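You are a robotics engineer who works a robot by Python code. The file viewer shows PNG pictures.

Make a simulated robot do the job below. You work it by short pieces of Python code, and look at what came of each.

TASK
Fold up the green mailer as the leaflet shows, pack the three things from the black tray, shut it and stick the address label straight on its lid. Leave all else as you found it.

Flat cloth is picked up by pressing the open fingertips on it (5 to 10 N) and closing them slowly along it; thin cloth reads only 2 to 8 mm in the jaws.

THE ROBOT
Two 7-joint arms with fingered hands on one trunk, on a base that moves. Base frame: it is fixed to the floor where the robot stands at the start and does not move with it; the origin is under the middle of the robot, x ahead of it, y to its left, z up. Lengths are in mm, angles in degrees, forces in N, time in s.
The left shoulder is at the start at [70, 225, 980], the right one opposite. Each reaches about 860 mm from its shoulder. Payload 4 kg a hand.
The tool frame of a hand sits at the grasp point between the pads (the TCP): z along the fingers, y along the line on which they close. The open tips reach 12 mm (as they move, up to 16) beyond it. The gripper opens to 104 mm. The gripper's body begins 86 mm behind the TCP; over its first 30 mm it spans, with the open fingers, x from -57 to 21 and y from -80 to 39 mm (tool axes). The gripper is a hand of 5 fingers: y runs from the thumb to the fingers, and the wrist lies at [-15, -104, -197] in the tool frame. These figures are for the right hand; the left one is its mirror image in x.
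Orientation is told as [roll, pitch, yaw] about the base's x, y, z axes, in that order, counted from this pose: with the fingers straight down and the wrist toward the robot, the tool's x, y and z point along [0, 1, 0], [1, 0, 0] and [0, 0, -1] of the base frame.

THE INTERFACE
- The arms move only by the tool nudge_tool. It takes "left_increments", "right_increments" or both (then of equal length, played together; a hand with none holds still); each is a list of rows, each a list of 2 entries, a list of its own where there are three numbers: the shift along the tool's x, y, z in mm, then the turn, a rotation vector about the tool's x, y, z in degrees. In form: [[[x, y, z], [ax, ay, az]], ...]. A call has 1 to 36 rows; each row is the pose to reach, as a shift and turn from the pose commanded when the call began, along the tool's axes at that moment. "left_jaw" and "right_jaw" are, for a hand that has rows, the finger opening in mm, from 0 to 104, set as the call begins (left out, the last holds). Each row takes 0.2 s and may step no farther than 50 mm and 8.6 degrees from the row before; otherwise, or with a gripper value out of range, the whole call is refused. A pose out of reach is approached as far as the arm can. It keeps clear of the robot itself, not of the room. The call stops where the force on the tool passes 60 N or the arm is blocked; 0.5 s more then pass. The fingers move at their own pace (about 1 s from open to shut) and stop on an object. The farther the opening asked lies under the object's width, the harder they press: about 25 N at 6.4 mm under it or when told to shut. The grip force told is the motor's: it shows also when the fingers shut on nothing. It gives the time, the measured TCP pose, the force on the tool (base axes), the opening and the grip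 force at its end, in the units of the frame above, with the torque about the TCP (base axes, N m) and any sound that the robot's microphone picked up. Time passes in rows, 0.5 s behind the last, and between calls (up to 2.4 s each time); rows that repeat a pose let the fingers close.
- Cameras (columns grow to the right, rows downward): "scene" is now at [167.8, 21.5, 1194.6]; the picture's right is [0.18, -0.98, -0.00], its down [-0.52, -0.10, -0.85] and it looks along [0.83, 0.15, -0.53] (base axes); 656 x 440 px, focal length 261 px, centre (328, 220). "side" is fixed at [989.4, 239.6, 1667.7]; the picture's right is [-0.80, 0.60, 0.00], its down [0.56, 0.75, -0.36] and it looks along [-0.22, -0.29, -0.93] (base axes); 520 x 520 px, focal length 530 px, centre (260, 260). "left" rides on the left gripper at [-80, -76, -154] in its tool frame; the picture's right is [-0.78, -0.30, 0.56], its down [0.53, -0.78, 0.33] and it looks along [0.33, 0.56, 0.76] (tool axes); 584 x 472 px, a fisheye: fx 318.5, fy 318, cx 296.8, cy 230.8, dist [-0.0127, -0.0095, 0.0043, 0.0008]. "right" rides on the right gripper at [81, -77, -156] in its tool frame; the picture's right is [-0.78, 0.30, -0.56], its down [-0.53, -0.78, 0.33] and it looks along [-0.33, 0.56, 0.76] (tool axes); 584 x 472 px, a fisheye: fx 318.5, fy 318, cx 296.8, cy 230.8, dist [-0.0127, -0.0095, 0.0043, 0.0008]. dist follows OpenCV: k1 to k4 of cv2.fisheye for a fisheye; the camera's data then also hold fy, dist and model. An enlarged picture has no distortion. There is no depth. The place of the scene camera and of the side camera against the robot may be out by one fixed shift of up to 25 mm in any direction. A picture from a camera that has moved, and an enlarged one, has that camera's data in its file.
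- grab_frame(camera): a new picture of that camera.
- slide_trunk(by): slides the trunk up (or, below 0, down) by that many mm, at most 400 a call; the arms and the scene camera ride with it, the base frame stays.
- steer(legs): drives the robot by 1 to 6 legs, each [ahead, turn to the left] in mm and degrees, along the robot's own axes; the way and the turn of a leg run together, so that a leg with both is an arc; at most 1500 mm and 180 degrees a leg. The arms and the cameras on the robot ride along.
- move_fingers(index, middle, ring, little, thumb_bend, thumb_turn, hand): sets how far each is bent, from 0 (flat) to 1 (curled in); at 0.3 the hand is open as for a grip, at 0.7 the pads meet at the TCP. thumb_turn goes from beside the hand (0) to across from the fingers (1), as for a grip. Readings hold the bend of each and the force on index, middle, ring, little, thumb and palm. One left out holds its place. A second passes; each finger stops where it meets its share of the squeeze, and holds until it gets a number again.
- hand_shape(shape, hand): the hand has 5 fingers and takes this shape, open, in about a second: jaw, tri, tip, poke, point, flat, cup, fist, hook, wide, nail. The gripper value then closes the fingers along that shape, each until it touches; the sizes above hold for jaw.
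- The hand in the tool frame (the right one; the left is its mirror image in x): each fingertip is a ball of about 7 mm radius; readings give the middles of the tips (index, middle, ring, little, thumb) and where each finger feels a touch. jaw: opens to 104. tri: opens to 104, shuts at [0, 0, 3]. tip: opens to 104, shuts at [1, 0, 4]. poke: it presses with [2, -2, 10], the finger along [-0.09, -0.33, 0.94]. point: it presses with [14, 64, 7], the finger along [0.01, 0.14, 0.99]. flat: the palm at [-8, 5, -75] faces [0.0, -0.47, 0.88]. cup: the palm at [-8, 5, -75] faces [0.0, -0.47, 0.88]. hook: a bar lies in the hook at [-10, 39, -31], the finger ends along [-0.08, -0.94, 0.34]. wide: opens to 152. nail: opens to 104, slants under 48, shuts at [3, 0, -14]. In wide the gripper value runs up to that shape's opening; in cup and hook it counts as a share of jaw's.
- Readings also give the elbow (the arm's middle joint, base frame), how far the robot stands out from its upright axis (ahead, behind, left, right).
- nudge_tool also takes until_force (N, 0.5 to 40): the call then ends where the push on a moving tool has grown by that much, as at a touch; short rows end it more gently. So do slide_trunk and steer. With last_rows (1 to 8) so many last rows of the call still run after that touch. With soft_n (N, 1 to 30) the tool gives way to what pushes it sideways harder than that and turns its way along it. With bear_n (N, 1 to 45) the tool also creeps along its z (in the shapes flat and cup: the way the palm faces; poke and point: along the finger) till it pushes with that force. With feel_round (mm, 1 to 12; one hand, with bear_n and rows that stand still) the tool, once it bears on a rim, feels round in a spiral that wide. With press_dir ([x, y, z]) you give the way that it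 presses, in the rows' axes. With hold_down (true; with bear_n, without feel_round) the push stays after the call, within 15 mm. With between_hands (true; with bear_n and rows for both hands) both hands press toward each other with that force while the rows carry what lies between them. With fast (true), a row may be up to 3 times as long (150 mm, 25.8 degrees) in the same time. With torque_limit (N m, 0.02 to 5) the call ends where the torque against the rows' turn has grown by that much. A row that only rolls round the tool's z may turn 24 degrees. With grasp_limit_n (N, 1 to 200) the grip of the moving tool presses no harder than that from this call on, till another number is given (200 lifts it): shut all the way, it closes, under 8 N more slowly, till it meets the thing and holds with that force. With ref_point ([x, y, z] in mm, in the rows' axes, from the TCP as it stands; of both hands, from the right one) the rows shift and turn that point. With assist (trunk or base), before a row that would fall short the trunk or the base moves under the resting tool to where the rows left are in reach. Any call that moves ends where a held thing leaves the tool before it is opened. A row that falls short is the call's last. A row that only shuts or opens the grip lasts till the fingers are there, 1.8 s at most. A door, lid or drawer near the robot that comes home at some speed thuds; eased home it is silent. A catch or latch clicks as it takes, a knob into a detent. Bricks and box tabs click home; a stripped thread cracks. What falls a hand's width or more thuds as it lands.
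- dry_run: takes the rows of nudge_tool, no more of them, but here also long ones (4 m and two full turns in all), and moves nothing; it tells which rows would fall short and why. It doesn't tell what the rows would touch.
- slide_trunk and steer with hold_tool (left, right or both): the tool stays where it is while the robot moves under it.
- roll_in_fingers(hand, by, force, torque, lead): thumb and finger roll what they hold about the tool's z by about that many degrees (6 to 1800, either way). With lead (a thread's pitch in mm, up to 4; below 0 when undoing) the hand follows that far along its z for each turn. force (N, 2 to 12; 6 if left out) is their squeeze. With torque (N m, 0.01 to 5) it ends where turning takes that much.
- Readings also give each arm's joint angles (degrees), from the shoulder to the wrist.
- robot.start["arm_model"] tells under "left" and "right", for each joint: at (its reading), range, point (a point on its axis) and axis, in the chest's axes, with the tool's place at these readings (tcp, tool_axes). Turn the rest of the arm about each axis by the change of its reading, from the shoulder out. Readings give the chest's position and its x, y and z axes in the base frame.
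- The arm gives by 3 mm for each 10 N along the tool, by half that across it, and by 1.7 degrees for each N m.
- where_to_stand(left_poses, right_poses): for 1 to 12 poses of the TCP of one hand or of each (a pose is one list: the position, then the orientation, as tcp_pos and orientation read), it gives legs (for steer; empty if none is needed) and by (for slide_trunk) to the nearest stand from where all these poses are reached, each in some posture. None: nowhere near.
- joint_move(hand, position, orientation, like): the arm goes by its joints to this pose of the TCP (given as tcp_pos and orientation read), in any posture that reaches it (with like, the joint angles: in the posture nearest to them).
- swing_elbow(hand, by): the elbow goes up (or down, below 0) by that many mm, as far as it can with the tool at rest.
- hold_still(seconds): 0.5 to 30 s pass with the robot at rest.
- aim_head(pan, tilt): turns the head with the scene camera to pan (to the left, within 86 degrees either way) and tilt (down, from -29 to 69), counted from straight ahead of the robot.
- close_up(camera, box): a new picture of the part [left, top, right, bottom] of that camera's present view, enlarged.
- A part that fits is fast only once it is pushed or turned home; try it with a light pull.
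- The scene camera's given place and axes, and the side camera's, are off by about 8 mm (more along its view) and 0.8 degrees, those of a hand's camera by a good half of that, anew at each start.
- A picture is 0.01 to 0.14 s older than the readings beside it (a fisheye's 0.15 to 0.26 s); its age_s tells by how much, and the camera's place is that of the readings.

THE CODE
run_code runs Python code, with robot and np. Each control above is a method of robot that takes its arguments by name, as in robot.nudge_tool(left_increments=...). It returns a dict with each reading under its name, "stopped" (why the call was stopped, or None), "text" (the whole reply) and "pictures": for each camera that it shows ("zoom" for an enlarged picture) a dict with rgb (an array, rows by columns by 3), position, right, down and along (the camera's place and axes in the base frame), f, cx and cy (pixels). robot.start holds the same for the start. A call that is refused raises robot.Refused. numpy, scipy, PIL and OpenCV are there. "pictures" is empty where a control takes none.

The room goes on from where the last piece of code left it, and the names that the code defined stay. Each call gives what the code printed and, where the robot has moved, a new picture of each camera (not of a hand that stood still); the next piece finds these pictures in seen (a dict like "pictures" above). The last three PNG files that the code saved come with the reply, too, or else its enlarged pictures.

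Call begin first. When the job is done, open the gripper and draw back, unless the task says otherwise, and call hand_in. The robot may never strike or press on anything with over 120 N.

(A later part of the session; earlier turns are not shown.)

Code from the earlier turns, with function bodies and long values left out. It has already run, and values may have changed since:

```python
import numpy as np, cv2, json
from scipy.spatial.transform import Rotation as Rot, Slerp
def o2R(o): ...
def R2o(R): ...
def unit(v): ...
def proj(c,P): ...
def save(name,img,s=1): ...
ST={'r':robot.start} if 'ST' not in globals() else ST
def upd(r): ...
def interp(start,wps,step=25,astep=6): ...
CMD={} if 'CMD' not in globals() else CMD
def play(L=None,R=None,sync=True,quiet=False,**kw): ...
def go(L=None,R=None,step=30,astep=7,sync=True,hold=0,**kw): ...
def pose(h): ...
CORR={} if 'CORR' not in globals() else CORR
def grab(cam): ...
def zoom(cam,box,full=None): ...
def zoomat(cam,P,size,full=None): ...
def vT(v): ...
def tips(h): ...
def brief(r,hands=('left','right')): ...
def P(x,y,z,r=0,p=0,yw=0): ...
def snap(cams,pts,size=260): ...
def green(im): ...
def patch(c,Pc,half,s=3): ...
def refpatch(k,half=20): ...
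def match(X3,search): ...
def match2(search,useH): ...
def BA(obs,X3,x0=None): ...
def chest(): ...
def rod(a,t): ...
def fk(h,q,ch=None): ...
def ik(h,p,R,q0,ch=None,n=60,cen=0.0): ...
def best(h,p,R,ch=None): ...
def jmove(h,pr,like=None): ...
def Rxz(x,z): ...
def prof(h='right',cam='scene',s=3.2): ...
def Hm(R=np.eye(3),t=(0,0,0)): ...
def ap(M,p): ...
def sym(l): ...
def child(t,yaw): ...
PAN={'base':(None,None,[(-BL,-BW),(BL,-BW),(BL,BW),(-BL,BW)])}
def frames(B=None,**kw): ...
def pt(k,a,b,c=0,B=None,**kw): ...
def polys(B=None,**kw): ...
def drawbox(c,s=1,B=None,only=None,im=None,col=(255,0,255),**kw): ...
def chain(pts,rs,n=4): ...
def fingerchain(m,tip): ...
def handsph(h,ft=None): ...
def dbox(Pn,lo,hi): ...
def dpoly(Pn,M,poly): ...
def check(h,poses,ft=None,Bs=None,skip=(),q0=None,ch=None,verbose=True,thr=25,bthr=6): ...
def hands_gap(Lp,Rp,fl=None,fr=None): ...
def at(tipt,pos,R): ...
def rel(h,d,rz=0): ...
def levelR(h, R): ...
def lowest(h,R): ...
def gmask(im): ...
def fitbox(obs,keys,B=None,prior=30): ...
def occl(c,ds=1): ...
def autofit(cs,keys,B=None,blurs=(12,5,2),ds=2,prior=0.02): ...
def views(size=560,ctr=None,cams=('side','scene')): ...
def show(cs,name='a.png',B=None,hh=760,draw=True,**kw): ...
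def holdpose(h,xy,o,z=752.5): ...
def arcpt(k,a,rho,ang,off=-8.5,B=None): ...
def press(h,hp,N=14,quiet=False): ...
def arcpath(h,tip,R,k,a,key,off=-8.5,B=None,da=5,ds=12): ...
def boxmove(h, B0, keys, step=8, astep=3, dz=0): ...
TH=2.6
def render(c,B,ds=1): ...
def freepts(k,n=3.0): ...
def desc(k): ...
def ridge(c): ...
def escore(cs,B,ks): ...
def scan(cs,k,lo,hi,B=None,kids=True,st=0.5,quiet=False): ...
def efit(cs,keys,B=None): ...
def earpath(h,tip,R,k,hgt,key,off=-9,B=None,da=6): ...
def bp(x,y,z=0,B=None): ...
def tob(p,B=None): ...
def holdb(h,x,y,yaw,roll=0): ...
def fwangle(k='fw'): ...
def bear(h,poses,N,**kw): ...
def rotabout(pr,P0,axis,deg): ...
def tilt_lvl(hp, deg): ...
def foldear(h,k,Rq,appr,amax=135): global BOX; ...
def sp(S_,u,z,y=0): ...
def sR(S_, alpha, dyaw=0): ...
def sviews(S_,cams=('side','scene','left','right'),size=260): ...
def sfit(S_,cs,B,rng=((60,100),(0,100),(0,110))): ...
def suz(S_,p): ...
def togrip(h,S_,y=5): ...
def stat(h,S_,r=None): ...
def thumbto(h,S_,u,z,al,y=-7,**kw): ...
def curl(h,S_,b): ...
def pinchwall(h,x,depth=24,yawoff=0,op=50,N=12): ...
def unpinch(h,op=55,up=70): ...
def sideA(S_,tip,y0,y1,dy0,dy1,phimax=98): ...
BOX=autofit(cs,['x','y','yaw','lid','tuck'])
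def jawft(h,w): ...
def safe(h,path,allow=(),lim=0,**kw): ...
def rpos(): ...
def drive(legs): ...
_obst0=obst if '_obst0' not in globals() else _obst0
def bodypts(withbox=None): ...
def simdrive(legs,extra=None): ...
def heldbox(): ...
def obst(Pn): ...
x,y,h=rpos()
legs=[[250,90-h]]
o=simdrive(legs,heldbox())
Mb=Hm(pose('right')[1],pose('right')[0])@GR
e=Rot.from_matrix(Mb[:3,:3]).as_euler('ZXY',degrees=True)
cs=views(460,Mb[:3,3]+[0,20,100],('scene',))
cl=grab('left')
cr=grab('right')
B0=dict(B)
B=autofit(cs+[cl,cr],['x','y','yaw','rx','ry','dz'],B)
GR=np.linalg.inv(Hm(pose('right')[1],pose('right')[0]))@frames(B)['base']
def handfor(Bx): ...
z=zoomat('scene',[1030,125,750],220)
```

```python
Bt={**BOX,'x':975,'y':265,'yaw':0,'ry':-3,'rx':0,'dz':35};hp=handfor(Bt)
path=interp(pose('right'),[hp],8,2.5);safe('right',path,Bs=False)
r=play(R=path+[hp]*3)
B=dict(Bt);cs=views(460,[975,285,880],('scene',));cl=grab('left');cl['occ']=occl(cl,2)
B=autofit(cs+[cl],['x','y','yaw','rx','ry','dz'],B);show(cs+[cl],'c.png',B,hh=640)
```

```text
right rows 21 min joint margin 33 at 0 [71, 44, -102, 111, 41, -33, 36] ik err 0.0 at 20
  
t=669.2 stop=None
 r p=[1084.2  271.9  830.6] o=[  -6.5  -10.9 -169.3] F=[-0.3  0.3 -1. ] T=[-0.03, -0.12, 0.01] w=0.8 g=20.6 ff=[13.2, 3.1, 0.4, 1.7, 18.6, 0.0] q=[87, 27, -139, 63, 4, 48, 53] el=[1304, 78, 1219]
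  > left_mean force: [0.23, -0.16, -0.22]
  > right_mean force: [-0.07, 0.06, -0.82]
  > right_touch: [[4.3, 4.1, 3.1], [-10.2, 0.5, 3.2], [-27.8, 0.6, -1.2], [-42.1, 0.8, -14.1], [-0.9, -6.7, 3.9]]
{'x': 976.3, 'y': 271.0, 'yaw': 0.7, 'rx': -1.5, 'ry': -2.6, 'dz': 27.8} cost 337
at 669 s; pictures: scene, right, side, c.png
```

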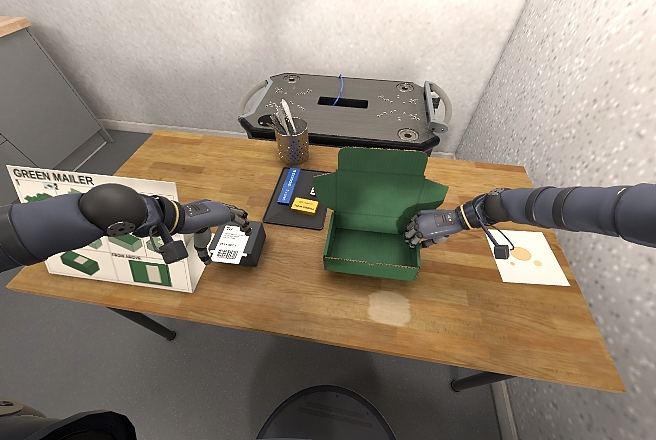

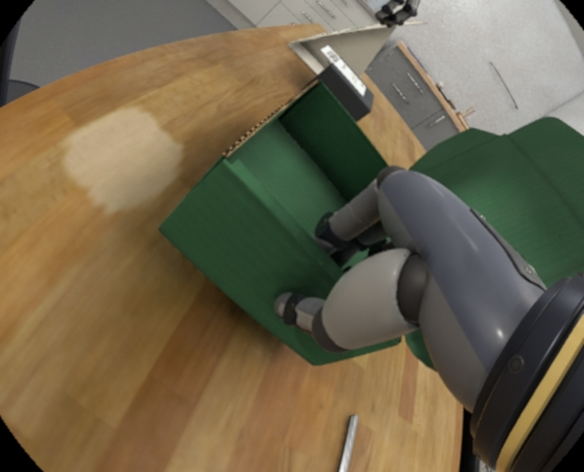

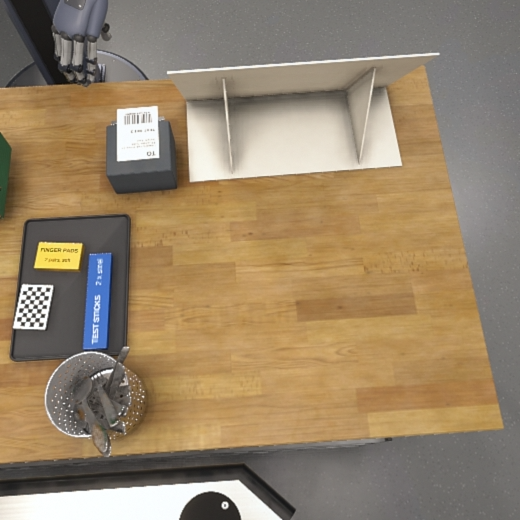

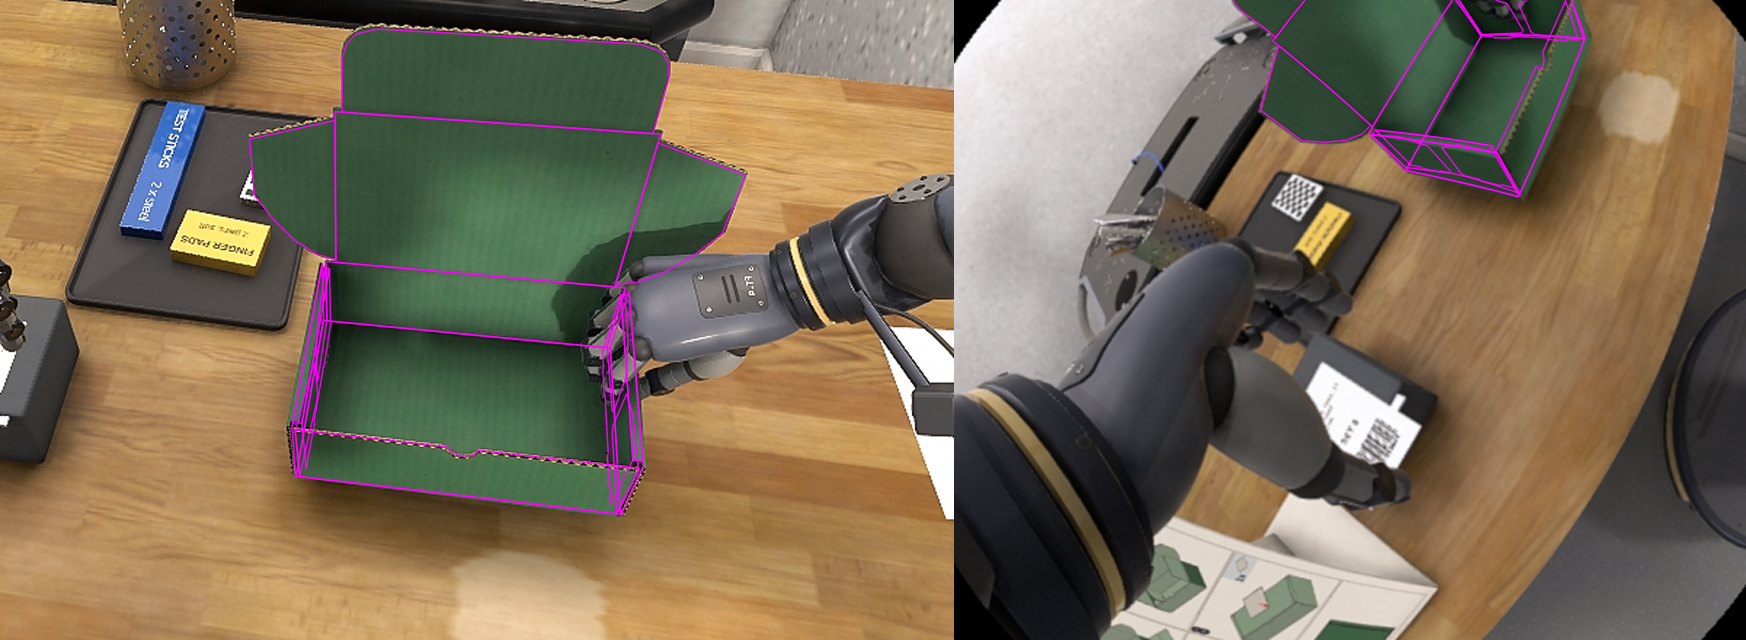

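```python
p,R=CMD['right']
r=go(R=(np.array([p[0],p[1]-15,790.]),R),step=3,sync=False,until_force=3)
r=play(R=[pose('right')]*6,right_jaw=46,quiet=True)
p,R=pose('right');r=go(R=[(p+[0,0,40],R),(p+[30,-40,110],R)],step=10,until_force=5)
BOX.update(x=976,y=256,yaw=0.5,rx=0,ry=0,dz=0)
cs=views(460,[975,285,850],('scene',));cl=grab('left');cl['occ']=occl(cl,2);cr=grab('right');cr['occ']=occl(cr,2)
for c in cs+[cl,cr]: autofit([c],['x','y','yaw'])
BOX=autofit(cs+[cl,cr],['x','y','yaw','lid']);show(cs+[cr],'c.png',hh=640)
```

```text
t=672.7 stop=stopped in row 15 (right hand): the force on the tool changed by as much as was asked; the commanded pose now lies on the row's line, as far along as the tool got
 r p=[1083.8  256.2  796.5] o=[  -6.6  -11.  -168.9] F=[-0.7  1.4 -0.3] T=[0.08, -0.12, 0.03] w=0.7 g=20.1 ff=[14.0, 2.4, 1.1, 2.7, 19.9, 0.0] q=[77, 30, -126, 60, -10, 48, 57] el=[1316, 61, 1178]
  > right_touch: [[10.0, 2.6, 3.7], [-11.8, 1.8, 2.6], [-27.5, -0.9, 1.6], [-40.2, -0.4, -12.1], [0.9, -6.9, 3.7]]
  > stopped in row 15 (right hand): the force on the tool changed by as much as was asked; the commanded pose now lies on the row's line, as far along as the tool got
t=680.7 stop=None
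 r p=[1113.9  218.8  904.3] o=[  -6.5  -11.1 -168.9] F=[ 0.3 -0.8  0.1] T=[0.02, 0.01, -0.01] w=45.6 g=0.1 ff=[0.0, 0.0, 0.1, 0.1, 0.0, 0.0] q=[94, 46, -127, 86, -22, 45, 71] el=[1391, 17, 1254]
{'x': 974.7, 'y': 254.3, 'yaw': -0.2} cost 164
{'x': 974.6, 'y': 247.9, 'yaw': -0.2} cost 203
{'x': 973.0, 'y': 251.9, 'yaw': -1.8} cost 83
{'x': 974.5, 'y': 253.5, 'yaw': -0.4, 'lid': -0.0} cost 561
at 681 s; pictures: scene, right, side, c.png
```

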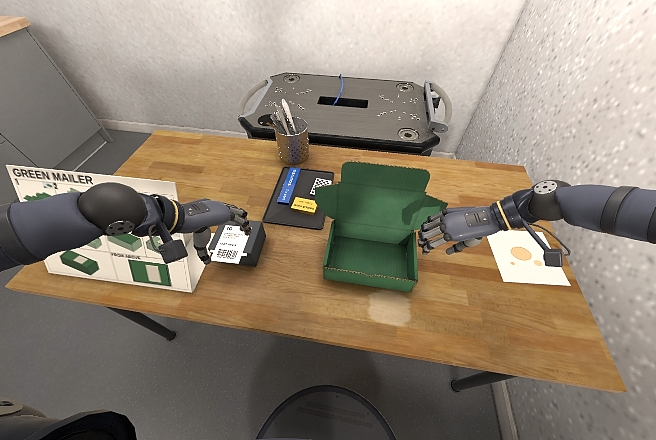

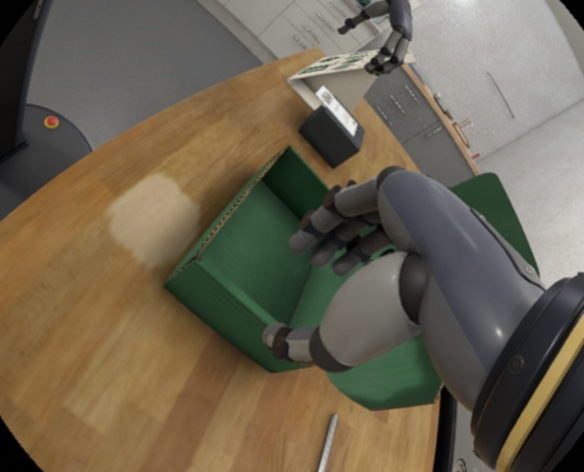

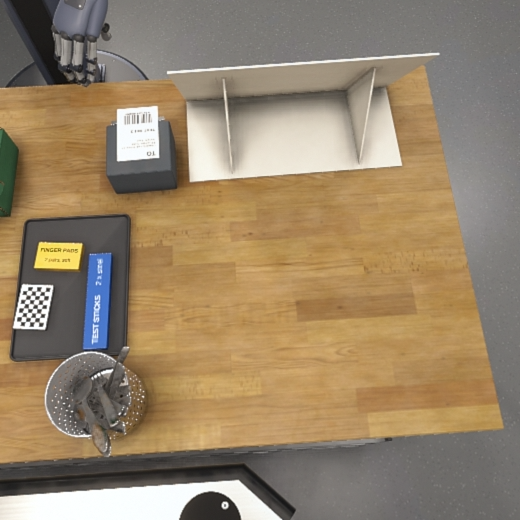

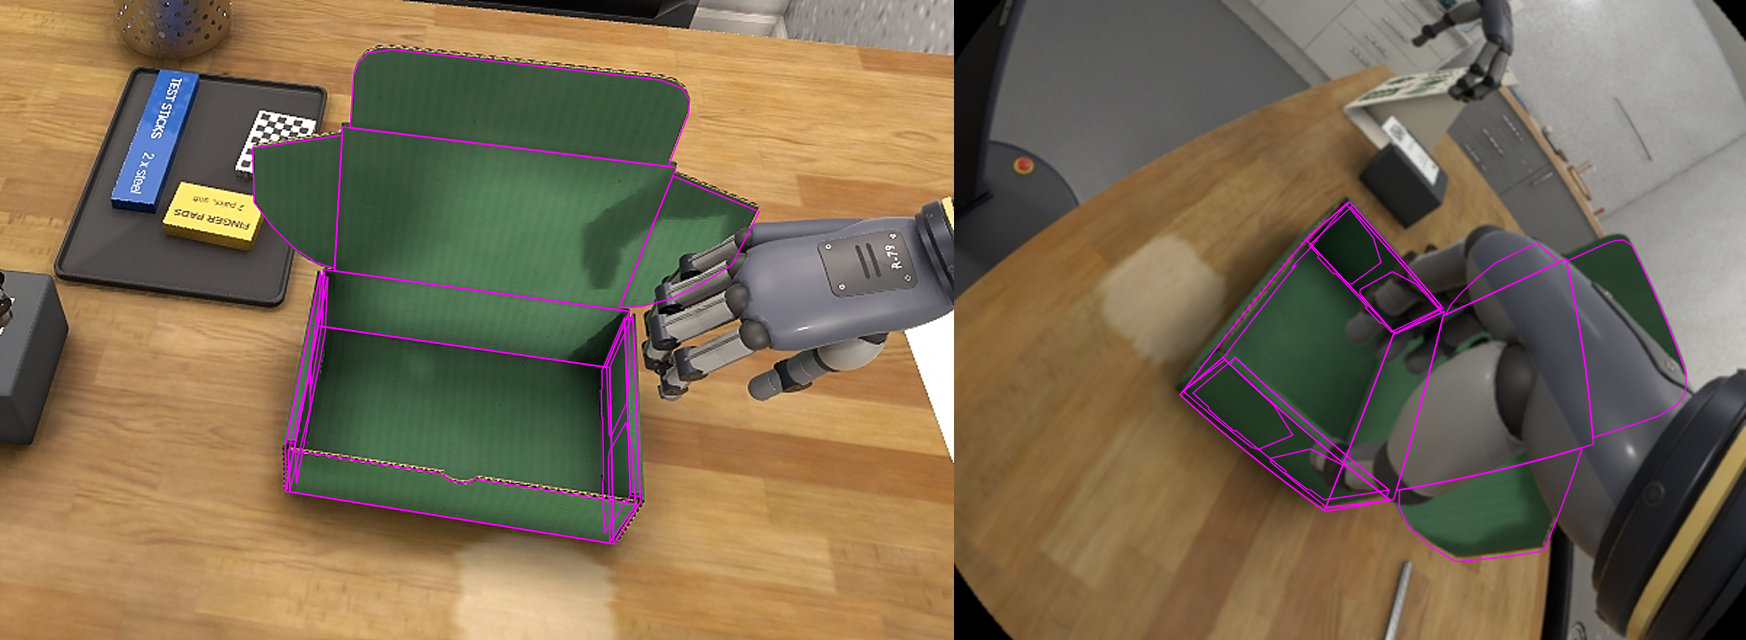

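```python
p,R=pose('right');path=interp((p,R),[(np.array([1200,190,960.]),o2R([0,0,140]))],20,5);safe('right',path);play(R=path,quiet=True)
upd(robot.hand_shape(shape='point',hand='right'));upd(robot.hold_still(seconds=1))
FPT=np.array(ST['r']['right_fingertips']);print(FPT)
def mir(ft): 
    f=np.array(ft,float).copy();f[:,0]*=-1;return f
def lidpinch(h,x,dyaw,pitch=8,b=140,B=None):
    B=B or BOX;return (pt('lid',x,b,0,B),o2R([0,pitch,B['yaw']+90+dyaw]))
for x,dy in ((0,0),(0,10),(0,-10),(-20,0)):
    hp=lidpinch('left',x,dy);print(x,dy,best('left',*hp)[0].round(),round(best('left',*hp)[2]));check('left',[hp],ft=jawft('left',4),q0=best('left',*hp)[0])
```

```text
right rows 11 min joint margin 6 at 10 [63, 72, -75, 113, -93, 47, 166] ik err 0.0 at 10
  
[[ 14.5  63.5  -0.7]
 [ -9.8  -6.7 -56.9]
 [-25.  -10.7 -62.3]
 [-37.4  -9.2 -67.1]
 [ 18.4  30.3 -27.1]]
0 0 [ 77.   8. -83.  72.  50. -78.  66.] 31
left rows 1 min joint margin 31 at 0 [77, 8, -84, 72, 50, -77, 67] ik err 0.0 at 0
  lid-index 0@0; lid-middle 0@0; lid-ring 2@0; lid-thumb 2@0; tuck-index 4@0; tuck-little 4@0; tuck-middle 4@0; tuck-ring 3@0; tuck-thumb 4@0
0 10 [ 78.   6. -86.  70.  50. -81.  77.] 29
left rows 1 min joint margin 29 at 0 [79, 6, -87, 70, 51, -81, 77] ik err 0.0 at 0
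  lid-index 1@0; lid-little -0@0; lid-middle -2@0; lid-ring -3@0; lid-thumb 2@0; tuck-index 5@0; tuck-little -3@0; tuck-middle 3@0; tuck-ring -1@0; tuck-thumb 4@0
0 -10 [ 75.  10. -80.  73.  51. -75.  55.] 33
left rows 1 min joint margin 33 at 0 [76, 10, -81, 73, 51, -74, 55] ik err 0.0 at 0
  lid-index -1@0; lid-middle 2@0; lid-thumb 2@0; tuck-index 3@0; tuck-middle 6@0; tuck-thumb 4@0
-20 0 [ 76.  11. -83.  75.  50. -78.  66.] 34
left rows 1 min joint margin 34 at 0 [77, 11, -84, 75, 51, -77, 66] ik err 0.0 at 0
  lid-index 0@0; lid-middle 0@0; lid-ring 2@0; lid-thumb 2@0; tuck-index 4@0; tuck-little 4@0; tuck-middle 4@0; tuck-ring 3@0; tuck-thumb 4@0
at 686 s; pictures: scene, right, side
```

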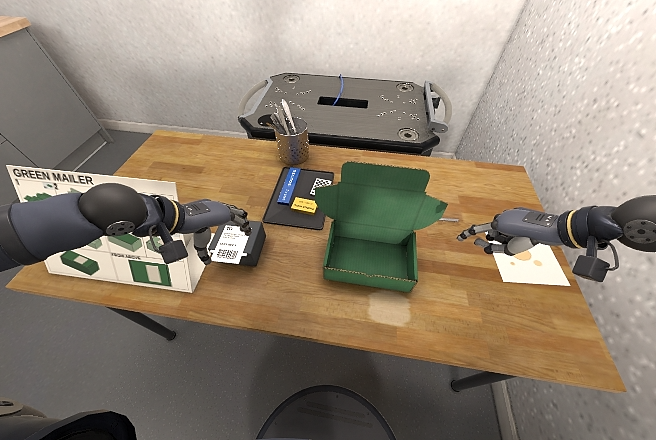

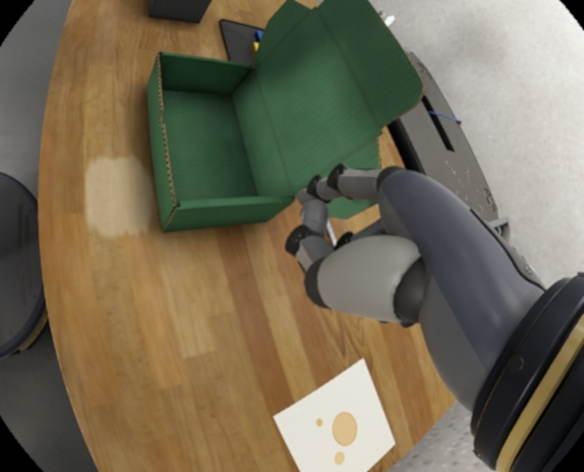

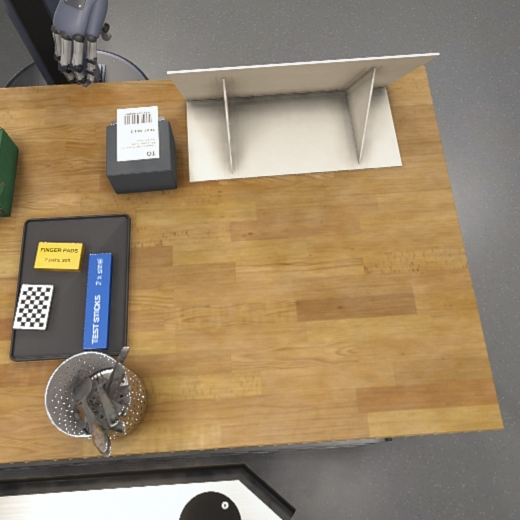

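```python
def clear(h,A,nm,hp,F,other=None,ign=None):
    W=hp[0]+A[:,:3]@hp[1].T;rr=A[:,3];out={}
    for k in ('fw','bw','sP','iP','sM','iM','lid','tuck','dP','dM'):
        d=dpoly(W,F[k],PAN[k][2])-TH/2-rr
        if ign and k in ign: d=d+ign[k]
        out[k]=d.min()
    out['tab']=(W[:,2]-750-rr).min()-10
    if other is not None: out['hand']=(np.linalg.norm(W[:,None]-other[None,:,:3],axis=2)-rr[:,None]-other[None,:,3]).min()-15
    return out
def worldsph(h,hp,ft=None):
    A,nm=handsph(h,ft);return np.c_[hp[0]+A[:,:3]@hp[1].T,A[:,3]]
HL=lidpinch('left',0,-8);OL=worldsph('left',HL,jawft('left',4))
A,nm=handsph('right',FPT);dt=np.linalg.norm(A[:,:3]-FPT[0],axis=1);ign={'dP':np.where(nm=='index',np.clip(14-dt*0.3,0,14),0)}
phis=[0,25,50,75,100,120,135];Fs=[frames(dP=f) for f in phis];tp=[arcpt('dP',-92,42,f) for f in phis]
res=[]
for ro in range(-60,61,15):
  for pi in range(-45,61,15):
    for ya in range(60,241,15):
      R=o2R([ro,pi,ya]);c=[min(clear('right',A,nm,at(FPT[0],t,R),F,OL,ign).values()) for t,F in zip(tp,Fs)]
      res.append((min(c),ro,pi,ya,np.round(c)))
res.sort(key=lambda a:-a[0])
for x in res[:25]:
    R=o2R(x[1:4]);ms=[best('right',*at(FPT[0],t,R)) for t in (tp[0],tp[-1])]
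    print(round(x[0],1),x[1:4],x[4],[(round(m[1]),round(m[2])) for m in ms],'dir',np.round(R@unit([0.06,0.37,0.93]),2).tolist())
```

```text
13.0 (45, -45, 150) [14. 14. 14. 14. 14. 14. 13.] [(100, 1), (44, 0)] dir [-0.95, -0.26, -0.17]
12.9 (15, -45, 180) [13. 14. 14. 14. 14. 14. 13.] [(113, 0), (58, 0)] dir [-0.88, -0.3, -0.36]
12.7 (30, -45, 165) [14. 14. 14. 14. 14. 14. 13.] [(108, 13), (50, 2)] dir [-0.91, -0.29, -0.29]
12.4 (60, -30, 135) [14. 14. 14. 14. 14. 14. 12.] [(67, 17), (12, 17)] dir [-0.96, -0.22, -0.17]
12.2 (60, -45, 135) [12. 14. 14. 14. 14. 14. 14.] [(93, 0), (41, 0)] dir [-0.98, -0.2, -0.03]
11.9 (60, -15, 120) [12. 14. 14. 14. 14. 14. 14.] [(0, 31), (0, 52)] dir [-0.95, -0.02, -0.3]
11.7 (45, -15, 135) [12. 14. 14. 14. 14. 14. 12.] [(0, 16), (0, 52)] dir [-0.86, -0.13, -0.5]
11.5 (0, -45, 195) [11. 14. 14. 14. 14. 14. 13.] [(122, 0), (66, 4)] dir [-0.87, -0.3, -0.39]
10.9 (45, -30, 150) [14. 14. 14. 14. 14. 14. 11.] [(75, 1), (20, 17)] dir [-0.89, -0.29, -0.35]
10.9 (45, -30, 135) [11. 14. 14. 14. 14. 14. 14.] [(20, 17), (0, 46)] dir [-0.94, -0.05, -0.35]
10.7 (60, -15, 135) [13. 14. 14. 14. 14. 14. 11.] [(43, 0), (0, 31)] dir [-0.92, -0.26, -0.3]
10.7 (15, -30, 180) [12. 14. 14. 14. 14. 13. 11.] [(86, 1), (28, 0)] dir [-0.76, -0.3, -0.58]
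10.5 (60, 0, 120) [10. 13. 14. 14. 14. 14. 13.] [(0, 34), (0, 40)] dir [-0.91, -0.1, -0.41]
10.3 (60, -30, 120) [10. 14. 14. 14. 14. 14. 14.] [(12, 17), (0, 49)] dir [-0.98, 0.04, -0.17]
10.3 (30, -30, 165) [14. 14. 14. 14. 14. 13. 10.] [(84, 0), (22, 4)] dir [-0.82, -0.32, -0.49]
10.3 (-15, -45, 210) [10. 14. 14. 14. 14. 14. 11.] [(135, 0), (78, 0)] dir [-0.88, -0.29, -0.38]
10.1 (30, -15, 150) [11. 14. 14. 14. 14. 13. 10.] [(6, 4), (0, 50)] dir [-0.74, -0.17, -0.65]
9.9 (30, -30, 150) [10. 14. 14. 14. 14. 14. 13.] [(25, 0), (0, 43)] dir [-0.87, -0.09, -0.49]
9.4 (45, -45, 135) [ 9. 14. 14. 14. 14. 14. 14.] [(46, 0), (0, 25)] dir [-0.98, -0.0, -0.17]
9.4 (0, -30, 195) [ 9. 14. 14. 14. 14. 14. 12.] [(93, 0), (33, 0)] dir [-0.74, -0.26, -0.62]
9.3 (60, -45, 120) [ 9. 14. 14. 14. 14. 14. 14.] [(43, 0), (0, 27)] dir [-1.0, 0.06, -0.03]
9.2 (45, 0, 120) [ 9.  9. 14. 14. 14. 14. 12.] [(0, 41), (0, 50)] dir [-0.79, -0.03, -0.61]
9.0 (-30, -45, 225) [10. 14. 14. 14. 14. 14.  9.] [(148, 0), (94, 0)] dir [-0.89, -0.31, -0.33]
8.9 (30, -45, 150) [ 9. 14. 14. 14. 14. 14. 14.] [(50, 0), (0, 20)] dir [-0.96, -0.04, -0.29]
8.9 (15, -15, 165) [ 9. 13. 14. 14. 13. 12. 10.] [(8, 5), (0, 47)] dir [-0.64, -0.14, -0.75]
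at 686 s; pictures: none, as the robot has not moved
```

```python
RP=o2R([55,-3,122])
pl,Bs=arcpath('right',FPT[0],RP,'dP',-92,[(42,-25),(42,135)])
q0=best('right',*pl[0])[0];print(q0.round(),pl[0][0]);check('right',pl,ft=FPT,Bs=[{**b,'dP':max(0,b['dP'])} for b in Bs],q0=q0,thr=60)
HL=lidpinch('left',0,-8,pitch=4);up=(HL[0]+[0,-5,100],HL[1])
pL=interp(pose('left'),[(np.array([760,200,1060.]),o2R([0,0,75])),up],25,6);p2=interp(up,[HL],10)
check('left',pL+p2,ft=jawft('left',44),thr=40)
print(hands_gap([HL],pl,jawft('left',4),FPT))
st=(pl[0][0]+[70,-90,40],RP);print(st[0],best('right',*st)[0].round(),ST['r']['right_joint angles'],pose('right')[0])
q1=np.array(ST['r']['right_joint angles']);q2=best('right',*st)[0]
for t in np.linspace(0,1,7): 
    f=fk('right',q1+(q2-q1)*t);print(f[0].round(),R2o(f[1]).round(),f[2][3].round())
```

```text
[ 65.  35. -92.  37. -18.  69. 135.] [1156.8  313.3  897.2]
right rows 34 min joint margin 35 at 0 [65, 35, -91, 37, -18, 69, 135] ik err 0.0 at 33
  dP-index 0@25; dP-thumb 2@0
left rows 29 min joint margin 11 at 2 [28, 68, -32, 133, 56, -69, 30] ik err 0.0 at 17
  
(84, 33, 'index', 'index')
[1226.8  223.3  937.2] [ 67.  60. -94.  66. -17.  64. 135.] [105.7, 69.8, -125.7, 113.4, -84.0, 32.1, 165.5] [1201.   187.5  960.8]
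[1201.  189.  961.] [  0.  -0. 140.] [1468.  -97. 1271.]
[1216.  192.  943.] [  8.   4. 136.] [1464.  -86. 1260.]
[1222.  193.  931.] [ 17.   6. 133.] [1459.  -76. 1246.]
[1223.  196.  925.] [ 26.   7. 131.] [1455.  -67. 1230.]
[1221.  201.  925.] [ 36.   5. 129.] [1450.  -61. 1213.]
[1221.  210.  930.] [ 46.   2. 126.] [1445.  -57. 1194.]
[1227.  223.  937.] [ 55.  -3. 122.] [1439.  -56. 1174.]
at 686 s; pictures: none, as the robot has not moved
```

```python
jmove('right',st,q2)
r=play(L=pL,left_jaw=44,quiet=True);upd(robot.aim_head(pan=-3,tilt=42))
cs=views(460,bp(0,50,150),('scene',));cl=grab('left');cl['occ']=occl(cl,2);cr=grab('right');cr['occ']=occl(cr,2)
for c in cs+[cl,cr]: autofit([c],['x','y','yaw'])
BOX=autofit(cs+[cl,cr],['x','y','yaw','lid']);show(cs+[cl,cr],'c.png',hh=520)
```

```text
t=688.1 stop=None
 r p=[1227.9  222.8  936.2] o=[ 55.4  -3.  121.9] F=[ 0.3 -1.1  0.9] T=[-0.01, -0.03, -0.02] w=96.1 g=0.1 ff=[0.1, 0.0, 0.0, 0.0, 0.0, 0.0] q=[68, 60, -95, 66, -17, 64, 136] el=[1439, -57, 1171]
{'x': 974.8, 'y': 255.5, 'yaw': -0.0} cost 158
{'x': 970.8, 'y': 247.5, 'yaw': 0.3} cost 47
{'x': 969.1, 'y': 250.4, 'yaw': -0.6} cost 18
{'x': 973.0, 'y': 254.0, 'yaw': -0.6, 'lid': 1.6} cost 480
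at 693 s; pictures: scene, right, left, side
```

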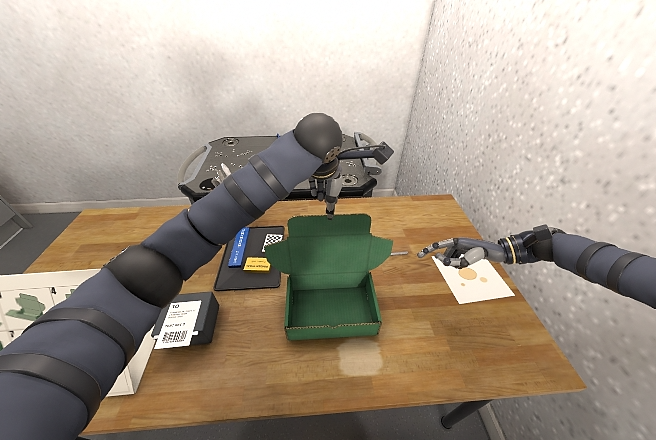

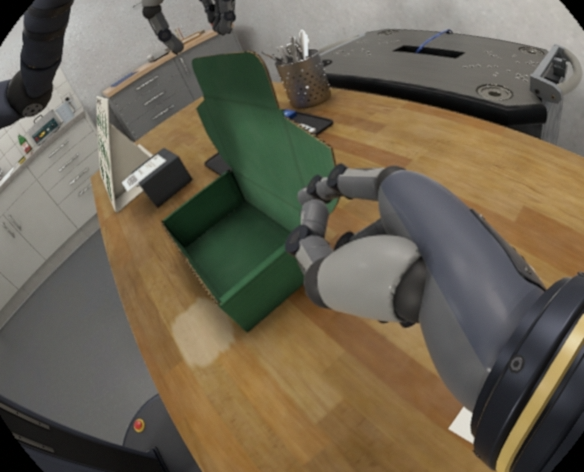

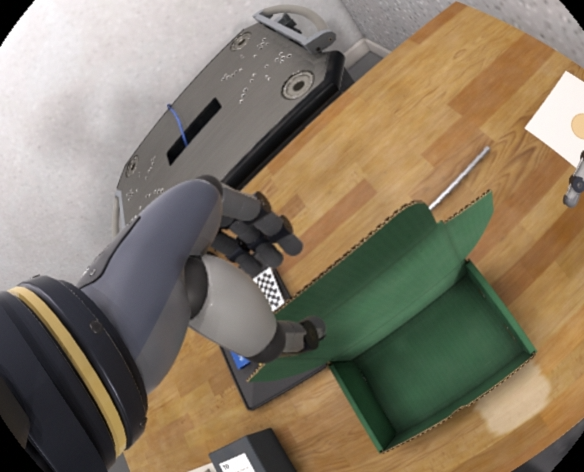

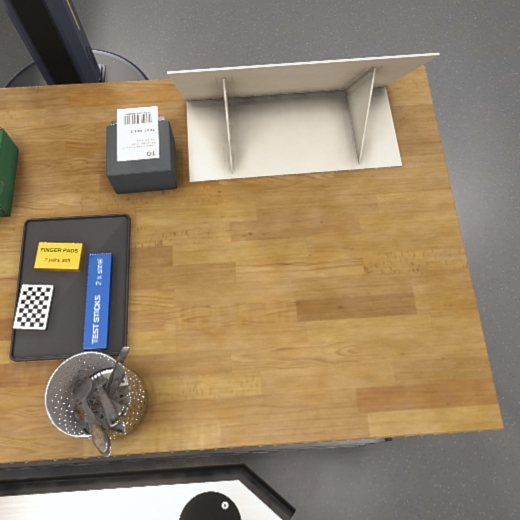

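```python
def tipview(cam,h,i,size=90):
    P_=tips(h)[i];c=zoomat(cam,P_,size);im=np.ascontiguousarray(c['rgb']).copy()
    for hh in ('left','right'):
        for q in tips(hh):
            d=np.dot(q-c['position'],c['along'])
            if d>20:
                u=proj(c,q)
                if abs(u).max()<3000: cv2.circle(im,(int(u[0]*16),int(u[1]*16)),int(7*c['f']/d*16),(255,0,255),1,cv2.LINE_AA,4)
    return cv2.resize(im,(int(im.shape[1]*440/im.shape[0]),440))
save('a.png',np.hstack([tipview('scene','right',0),tipview('scene','left',4),tipview('right','left',4,120)]))
save('b.png',np.hstack([tipview('left','right',0,120),tipview('left','left',0,90),tipview('right','right',0,90)]))
```

```text
at 693 s; pictures: a.png, b.png
```

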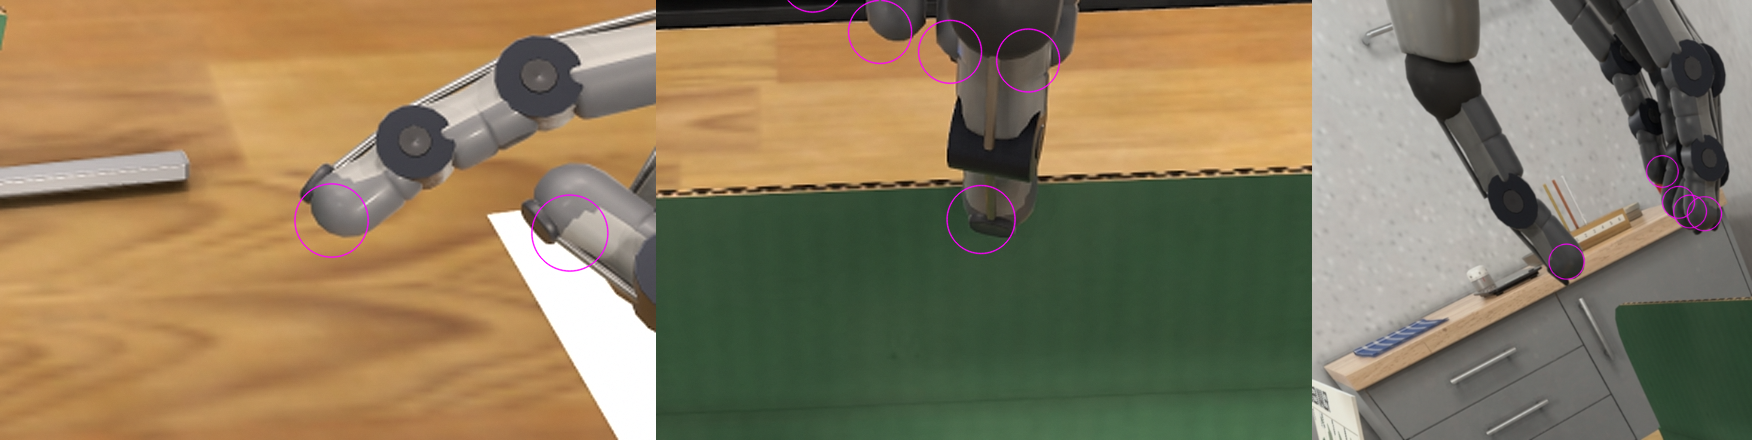

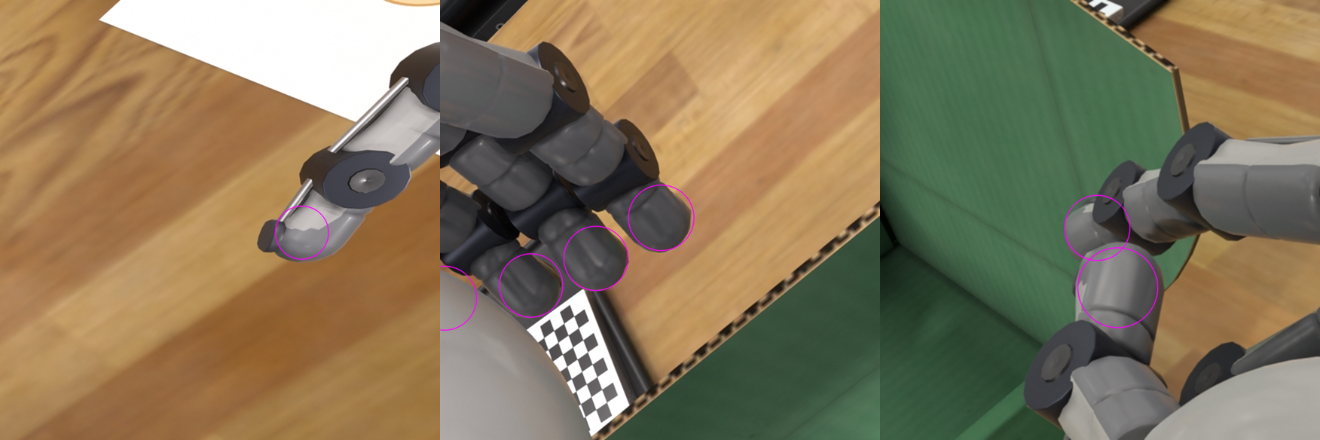

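```python
CORR['scene'][6:9]+=[-3,-3,-3.3]
def obs3(ctr=None,size=460,hands=('left','right')):
    cs=views(size,bp(0,30,110) if ctr is None else ctr,('scene',))
    for h in hands: c=grab(h);c['occ']=occl(c,2);cs.append(c)
    return cs
def show3(cs,name='c.png',B=None,draw=True,**kw):
    w=sum(c['rgb'].shape[1]/c['rgb'].shape[0] for c in cs);show(cs,name,B,hh=int(min(700,1940/w)),draw=draw,**kw)
cs=obs3();autofit(cs[:1],['x','y','yaw']);BOX=autofit(cs,['x','y','yaw','lid'])
HL=lidpinch('left',0,-7,pitch=4);p2=interp(pose('left'),[(HL[0]+[0,-4,85],HL[1]),HL],8);safe('left',p2,ft=jawft('left',44))
r=play(L=p2,until_force=3)
cs=obs3();show3(cs)
```

```text
{'x': 971.5, 'y': 251.7, 'yaw': 0.0} cost 188
{'x': 971.3, 'y': 251.2, 'yaw': -0.1, 'lid': 1.1} cost 226
left rows 14 min joint margin 27 at 0 [77, 10, -68, 81, 45, -88, 55] ik err 0.0 at 5
  
t=697.8 stop=None
 l p=[970.6 335.9 962.1] o=[ 0.1  4.2 83. ] F=[-0.2 -0.4 -0.6] T=[-0.02, 0.02, 0.02] w=44.0 g=0.1 ff=[0.0, 0.1, 0.1, 0.0, 0.0, 0.1] q=[61, 7, -61, 78, 30, -85, 50] el=[692, 80, 1094]
at 698 s; pictures: scene, left, side, c.png
```

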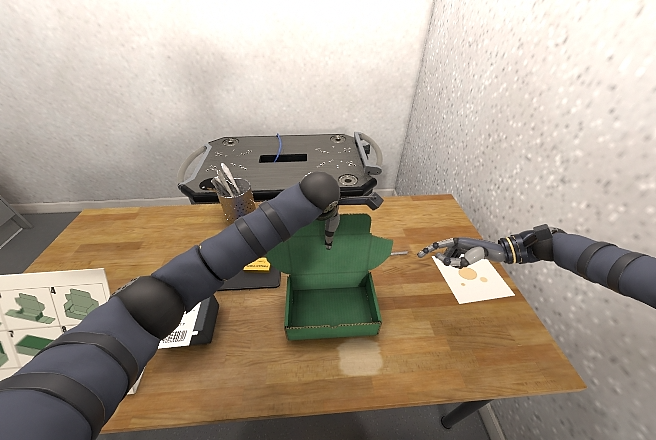

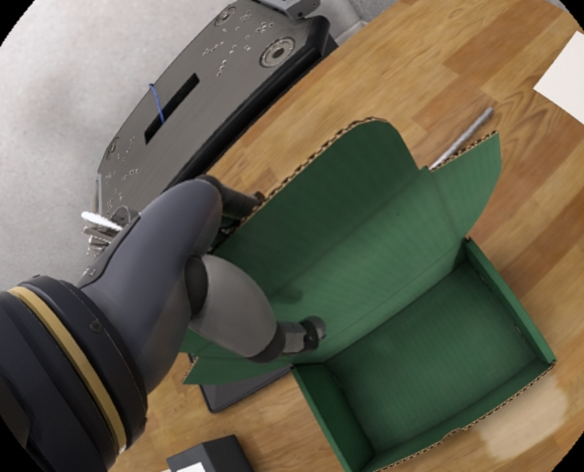

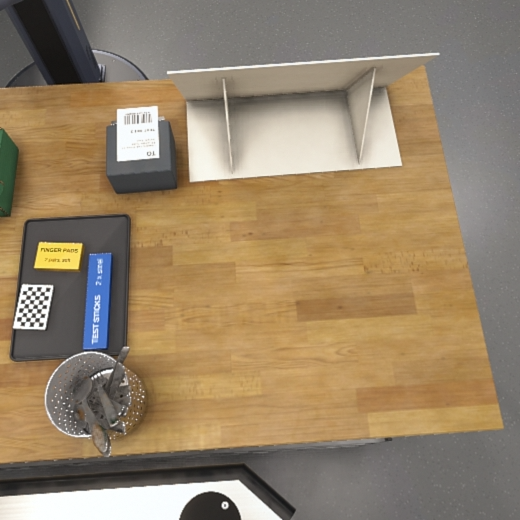

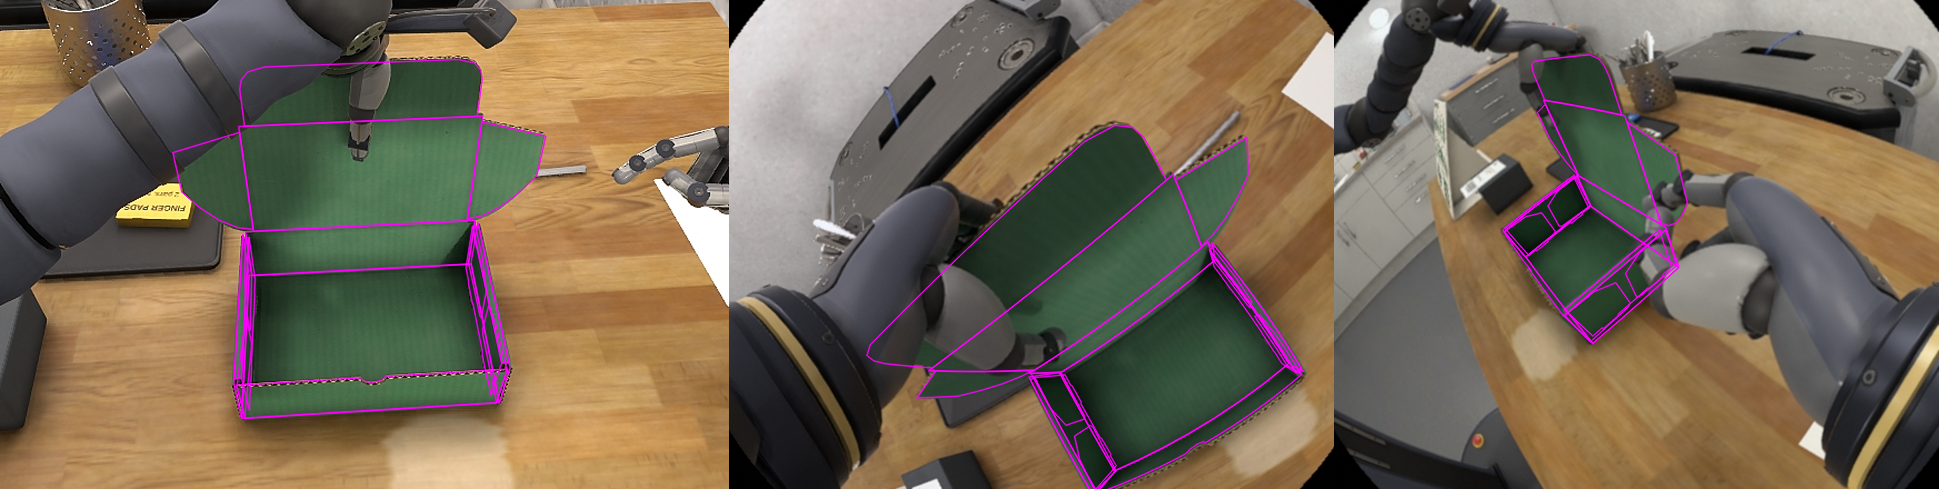

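```python
r=play(L=[CMD['left']]*9,left_jaw=0,sync=False,grasp_limit_n=20)
r=go(L=rel('left',[0,0,-1.5]),sync=False,hold=3)
cs=obs3();BOX=autofit(cs,['x','y','yaw','lid','tuck']);show3(cs)
z=zoomat('left',sp('P',8,5),170);save('a.png',z['rgb'])
```

```text
t=701.2 stop=None
 l p=[970.8 336.5 961.8] o=[ 0.1  4.2 83. ] F=[ 0.2 -0.3 -0.6] T=[0.02, -0.01, -0.01] w=0.0 g=20.1 ff=[13.8, 3.9, 2.1, 0.0, 19.9, 0.0] q=[61, 7, -61, 78, 30, -85, 50] el=[690, 84, 1097]
  > left_mean force: [0.0, -0.01, 0.04]
  > left_touch: [[-9.5, -0.6, 3.6], [10.9, -2.9, 2.8], [26.8, -3.8, 0.1], -, [-0.4, -5.2, 2.9]]
  > right_mean force: [-0.1, 0.07, 0.0]
t=702.1 stop=None
 l p=[970.9 336.8 961.5] o=[ 0.1  4.1 83. ] F=[0.  0.5 2.5] T=[0.04, 0.04, 0.0] w=0.0 g=19.6 ff=[14.2, 4.3, 2.3, 0.1, 20.1, 0.0] q=[61, 7, -61, 78, 30, -85, 50] el=[690, 84, 1097]
  > left_mean force: [-0.16, 0.91, 1.77]
  > left_touch: [[-9.2, -0.9, 4.2], [10.7, -2.8, 2.5], [26.2, -4.5, 0.1], -, [-1.3, -5.7, 2.3]]
  > right_mean force: [0.05, -0.14, 0.09]
{'x': 968.5, 'y': 247.0, 'yaw': -2.1, 'lid': 1.8, 'tuck': -2.5} cost 281
at 702 s; pictures: scene, left, side, c.png, a.png
```

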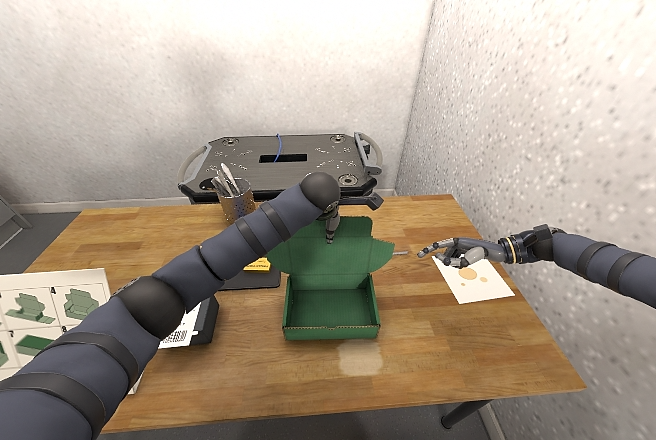

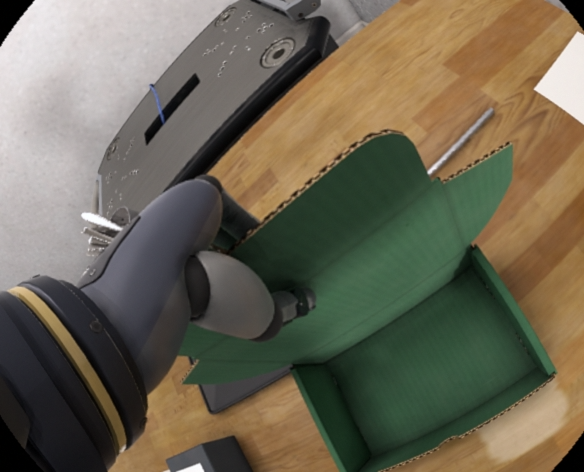

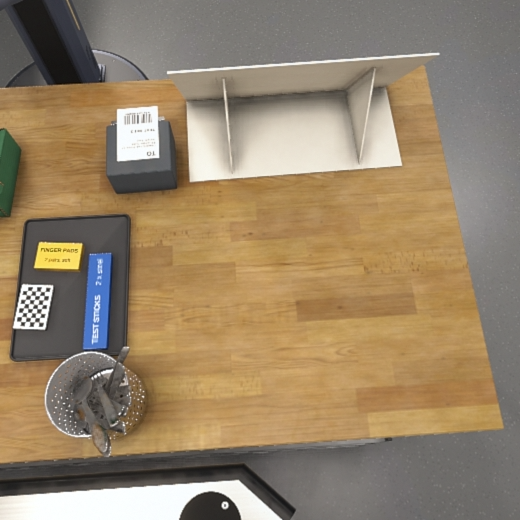

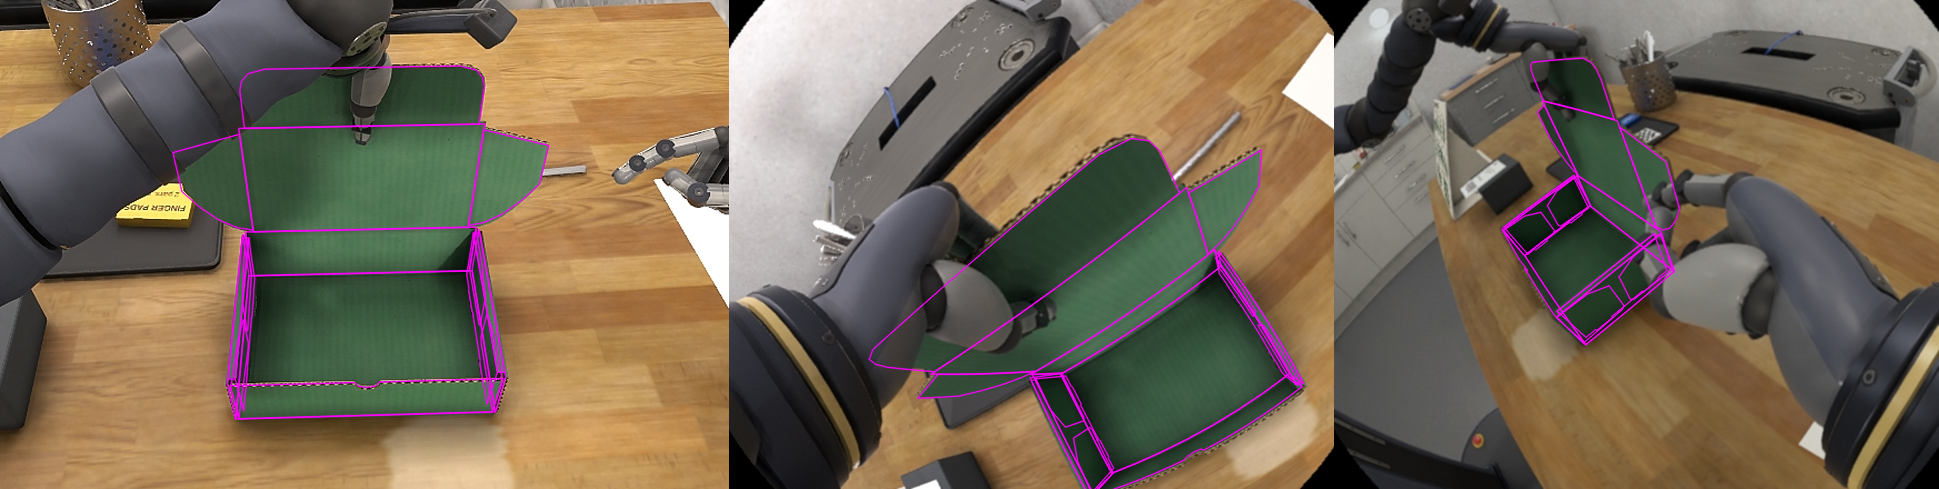

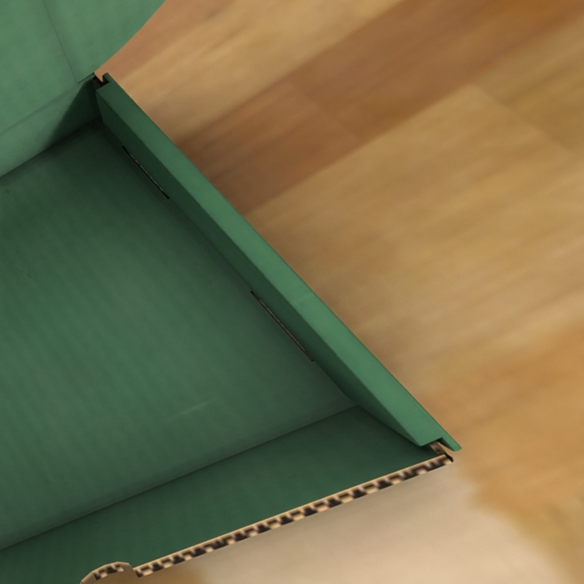

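```python
FPT=np.array(ST['r']['right_fingertips'])
pl,Bs=arcpath('right',FPT[0],RP,'dP',-92,[(42,-20),(42,0)])
ap_=interp(pose('right'),[(pl[0][0]+[60,10,10],RP),pl[0]],15);safe('right',ap_,thr=30)
play(R=ap_,quiet=True)
pl,Bs=arcpath('right',FPT[0],RP,'dP',-92,[(42,-20),(42,50)])
r=play(R=pl+[pl[-1]]*2,sync=False,until_force=7);brief(r,['left'])
cs=obs3();B=autofit(cs,['x','y','yaw','lid','dP'],{**BOX,'dP':35});B=scan(cs,'dP',0,70,B);show3(cs,B=B)
```

```text
right rows 11 min joint margin 25 at 5 [65, 36, -89, 27, -20, 79, 133] ik err 0.0 at 2
  dP-thumb 3@10
t=708.9 stop=None
 r p=[1152.9  247.1  897.9] o=[ 54.7  -3.1 121.6] F=[1.7 0.7 0.2] T=[-0.01, 0.0, -0.12] w=0.0 g=0.1 ff=[1.8, 0.0, 0.0, 0.0, 0.0, 0.0] q=[63, 51, -92, 65, -20, 55, 137] el=[1408, -26, 1143]
  > left_mean force: [-2.61, 0.04, 1.19]
  > left_touch: [[-10.1, -4.9, 3.4], [11.9, -3.2, 2.2], [27.4, -2.4, -0.3], [42.9, -1.3, -11.7], [0.3, -6.7, 4.2]]
  > right_mean force: [2.23, -0.05, 0.19]
  > right_touch: [[16.3, 57.8, 3.8], -, -, -, -]
t=708.9 stop=None
 l p=[970.3 336.6 961.2] o=[ 0.2  4.5 82.5] F=[-1.5 -1.8  0.3] T=[-0.05, 0.06, -0.16] w=0.0 g=19.9 ff=[10.7, 3.6, 3.7, 3.2, 22.6, 0.1] q=[61, 7, -61, 78, 30, -85, 50] el=[694, 82, 1096]
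  > left_mean force: [-2.61, 0.04, 1.19]
  > left_touch: [[-10.1, -4.9, 3.4], [11.9, -3.2, 2.2], [27.4, -2.4, -0.3], [42.9, -1.3, -11.7], [0.3, -6.7, 4.2]]
  > right_mean force: [2.23, -0.05, 0.19]
  > right_touch: [[16.3, 57.8, 3.8], -, -, -, -]
{'x': 954.2, 'y': 242.0, 'yaw': -10.6, 'lid': 0.6, 'dP': 17.7} cost 371
dP 13.5 per cam [('scene', 14.5, 0.08), ('left', 61.5, 0.03), ('right', 12.5, 0.03)]
at 709 s; pictures: scene, right, side, c.png
```

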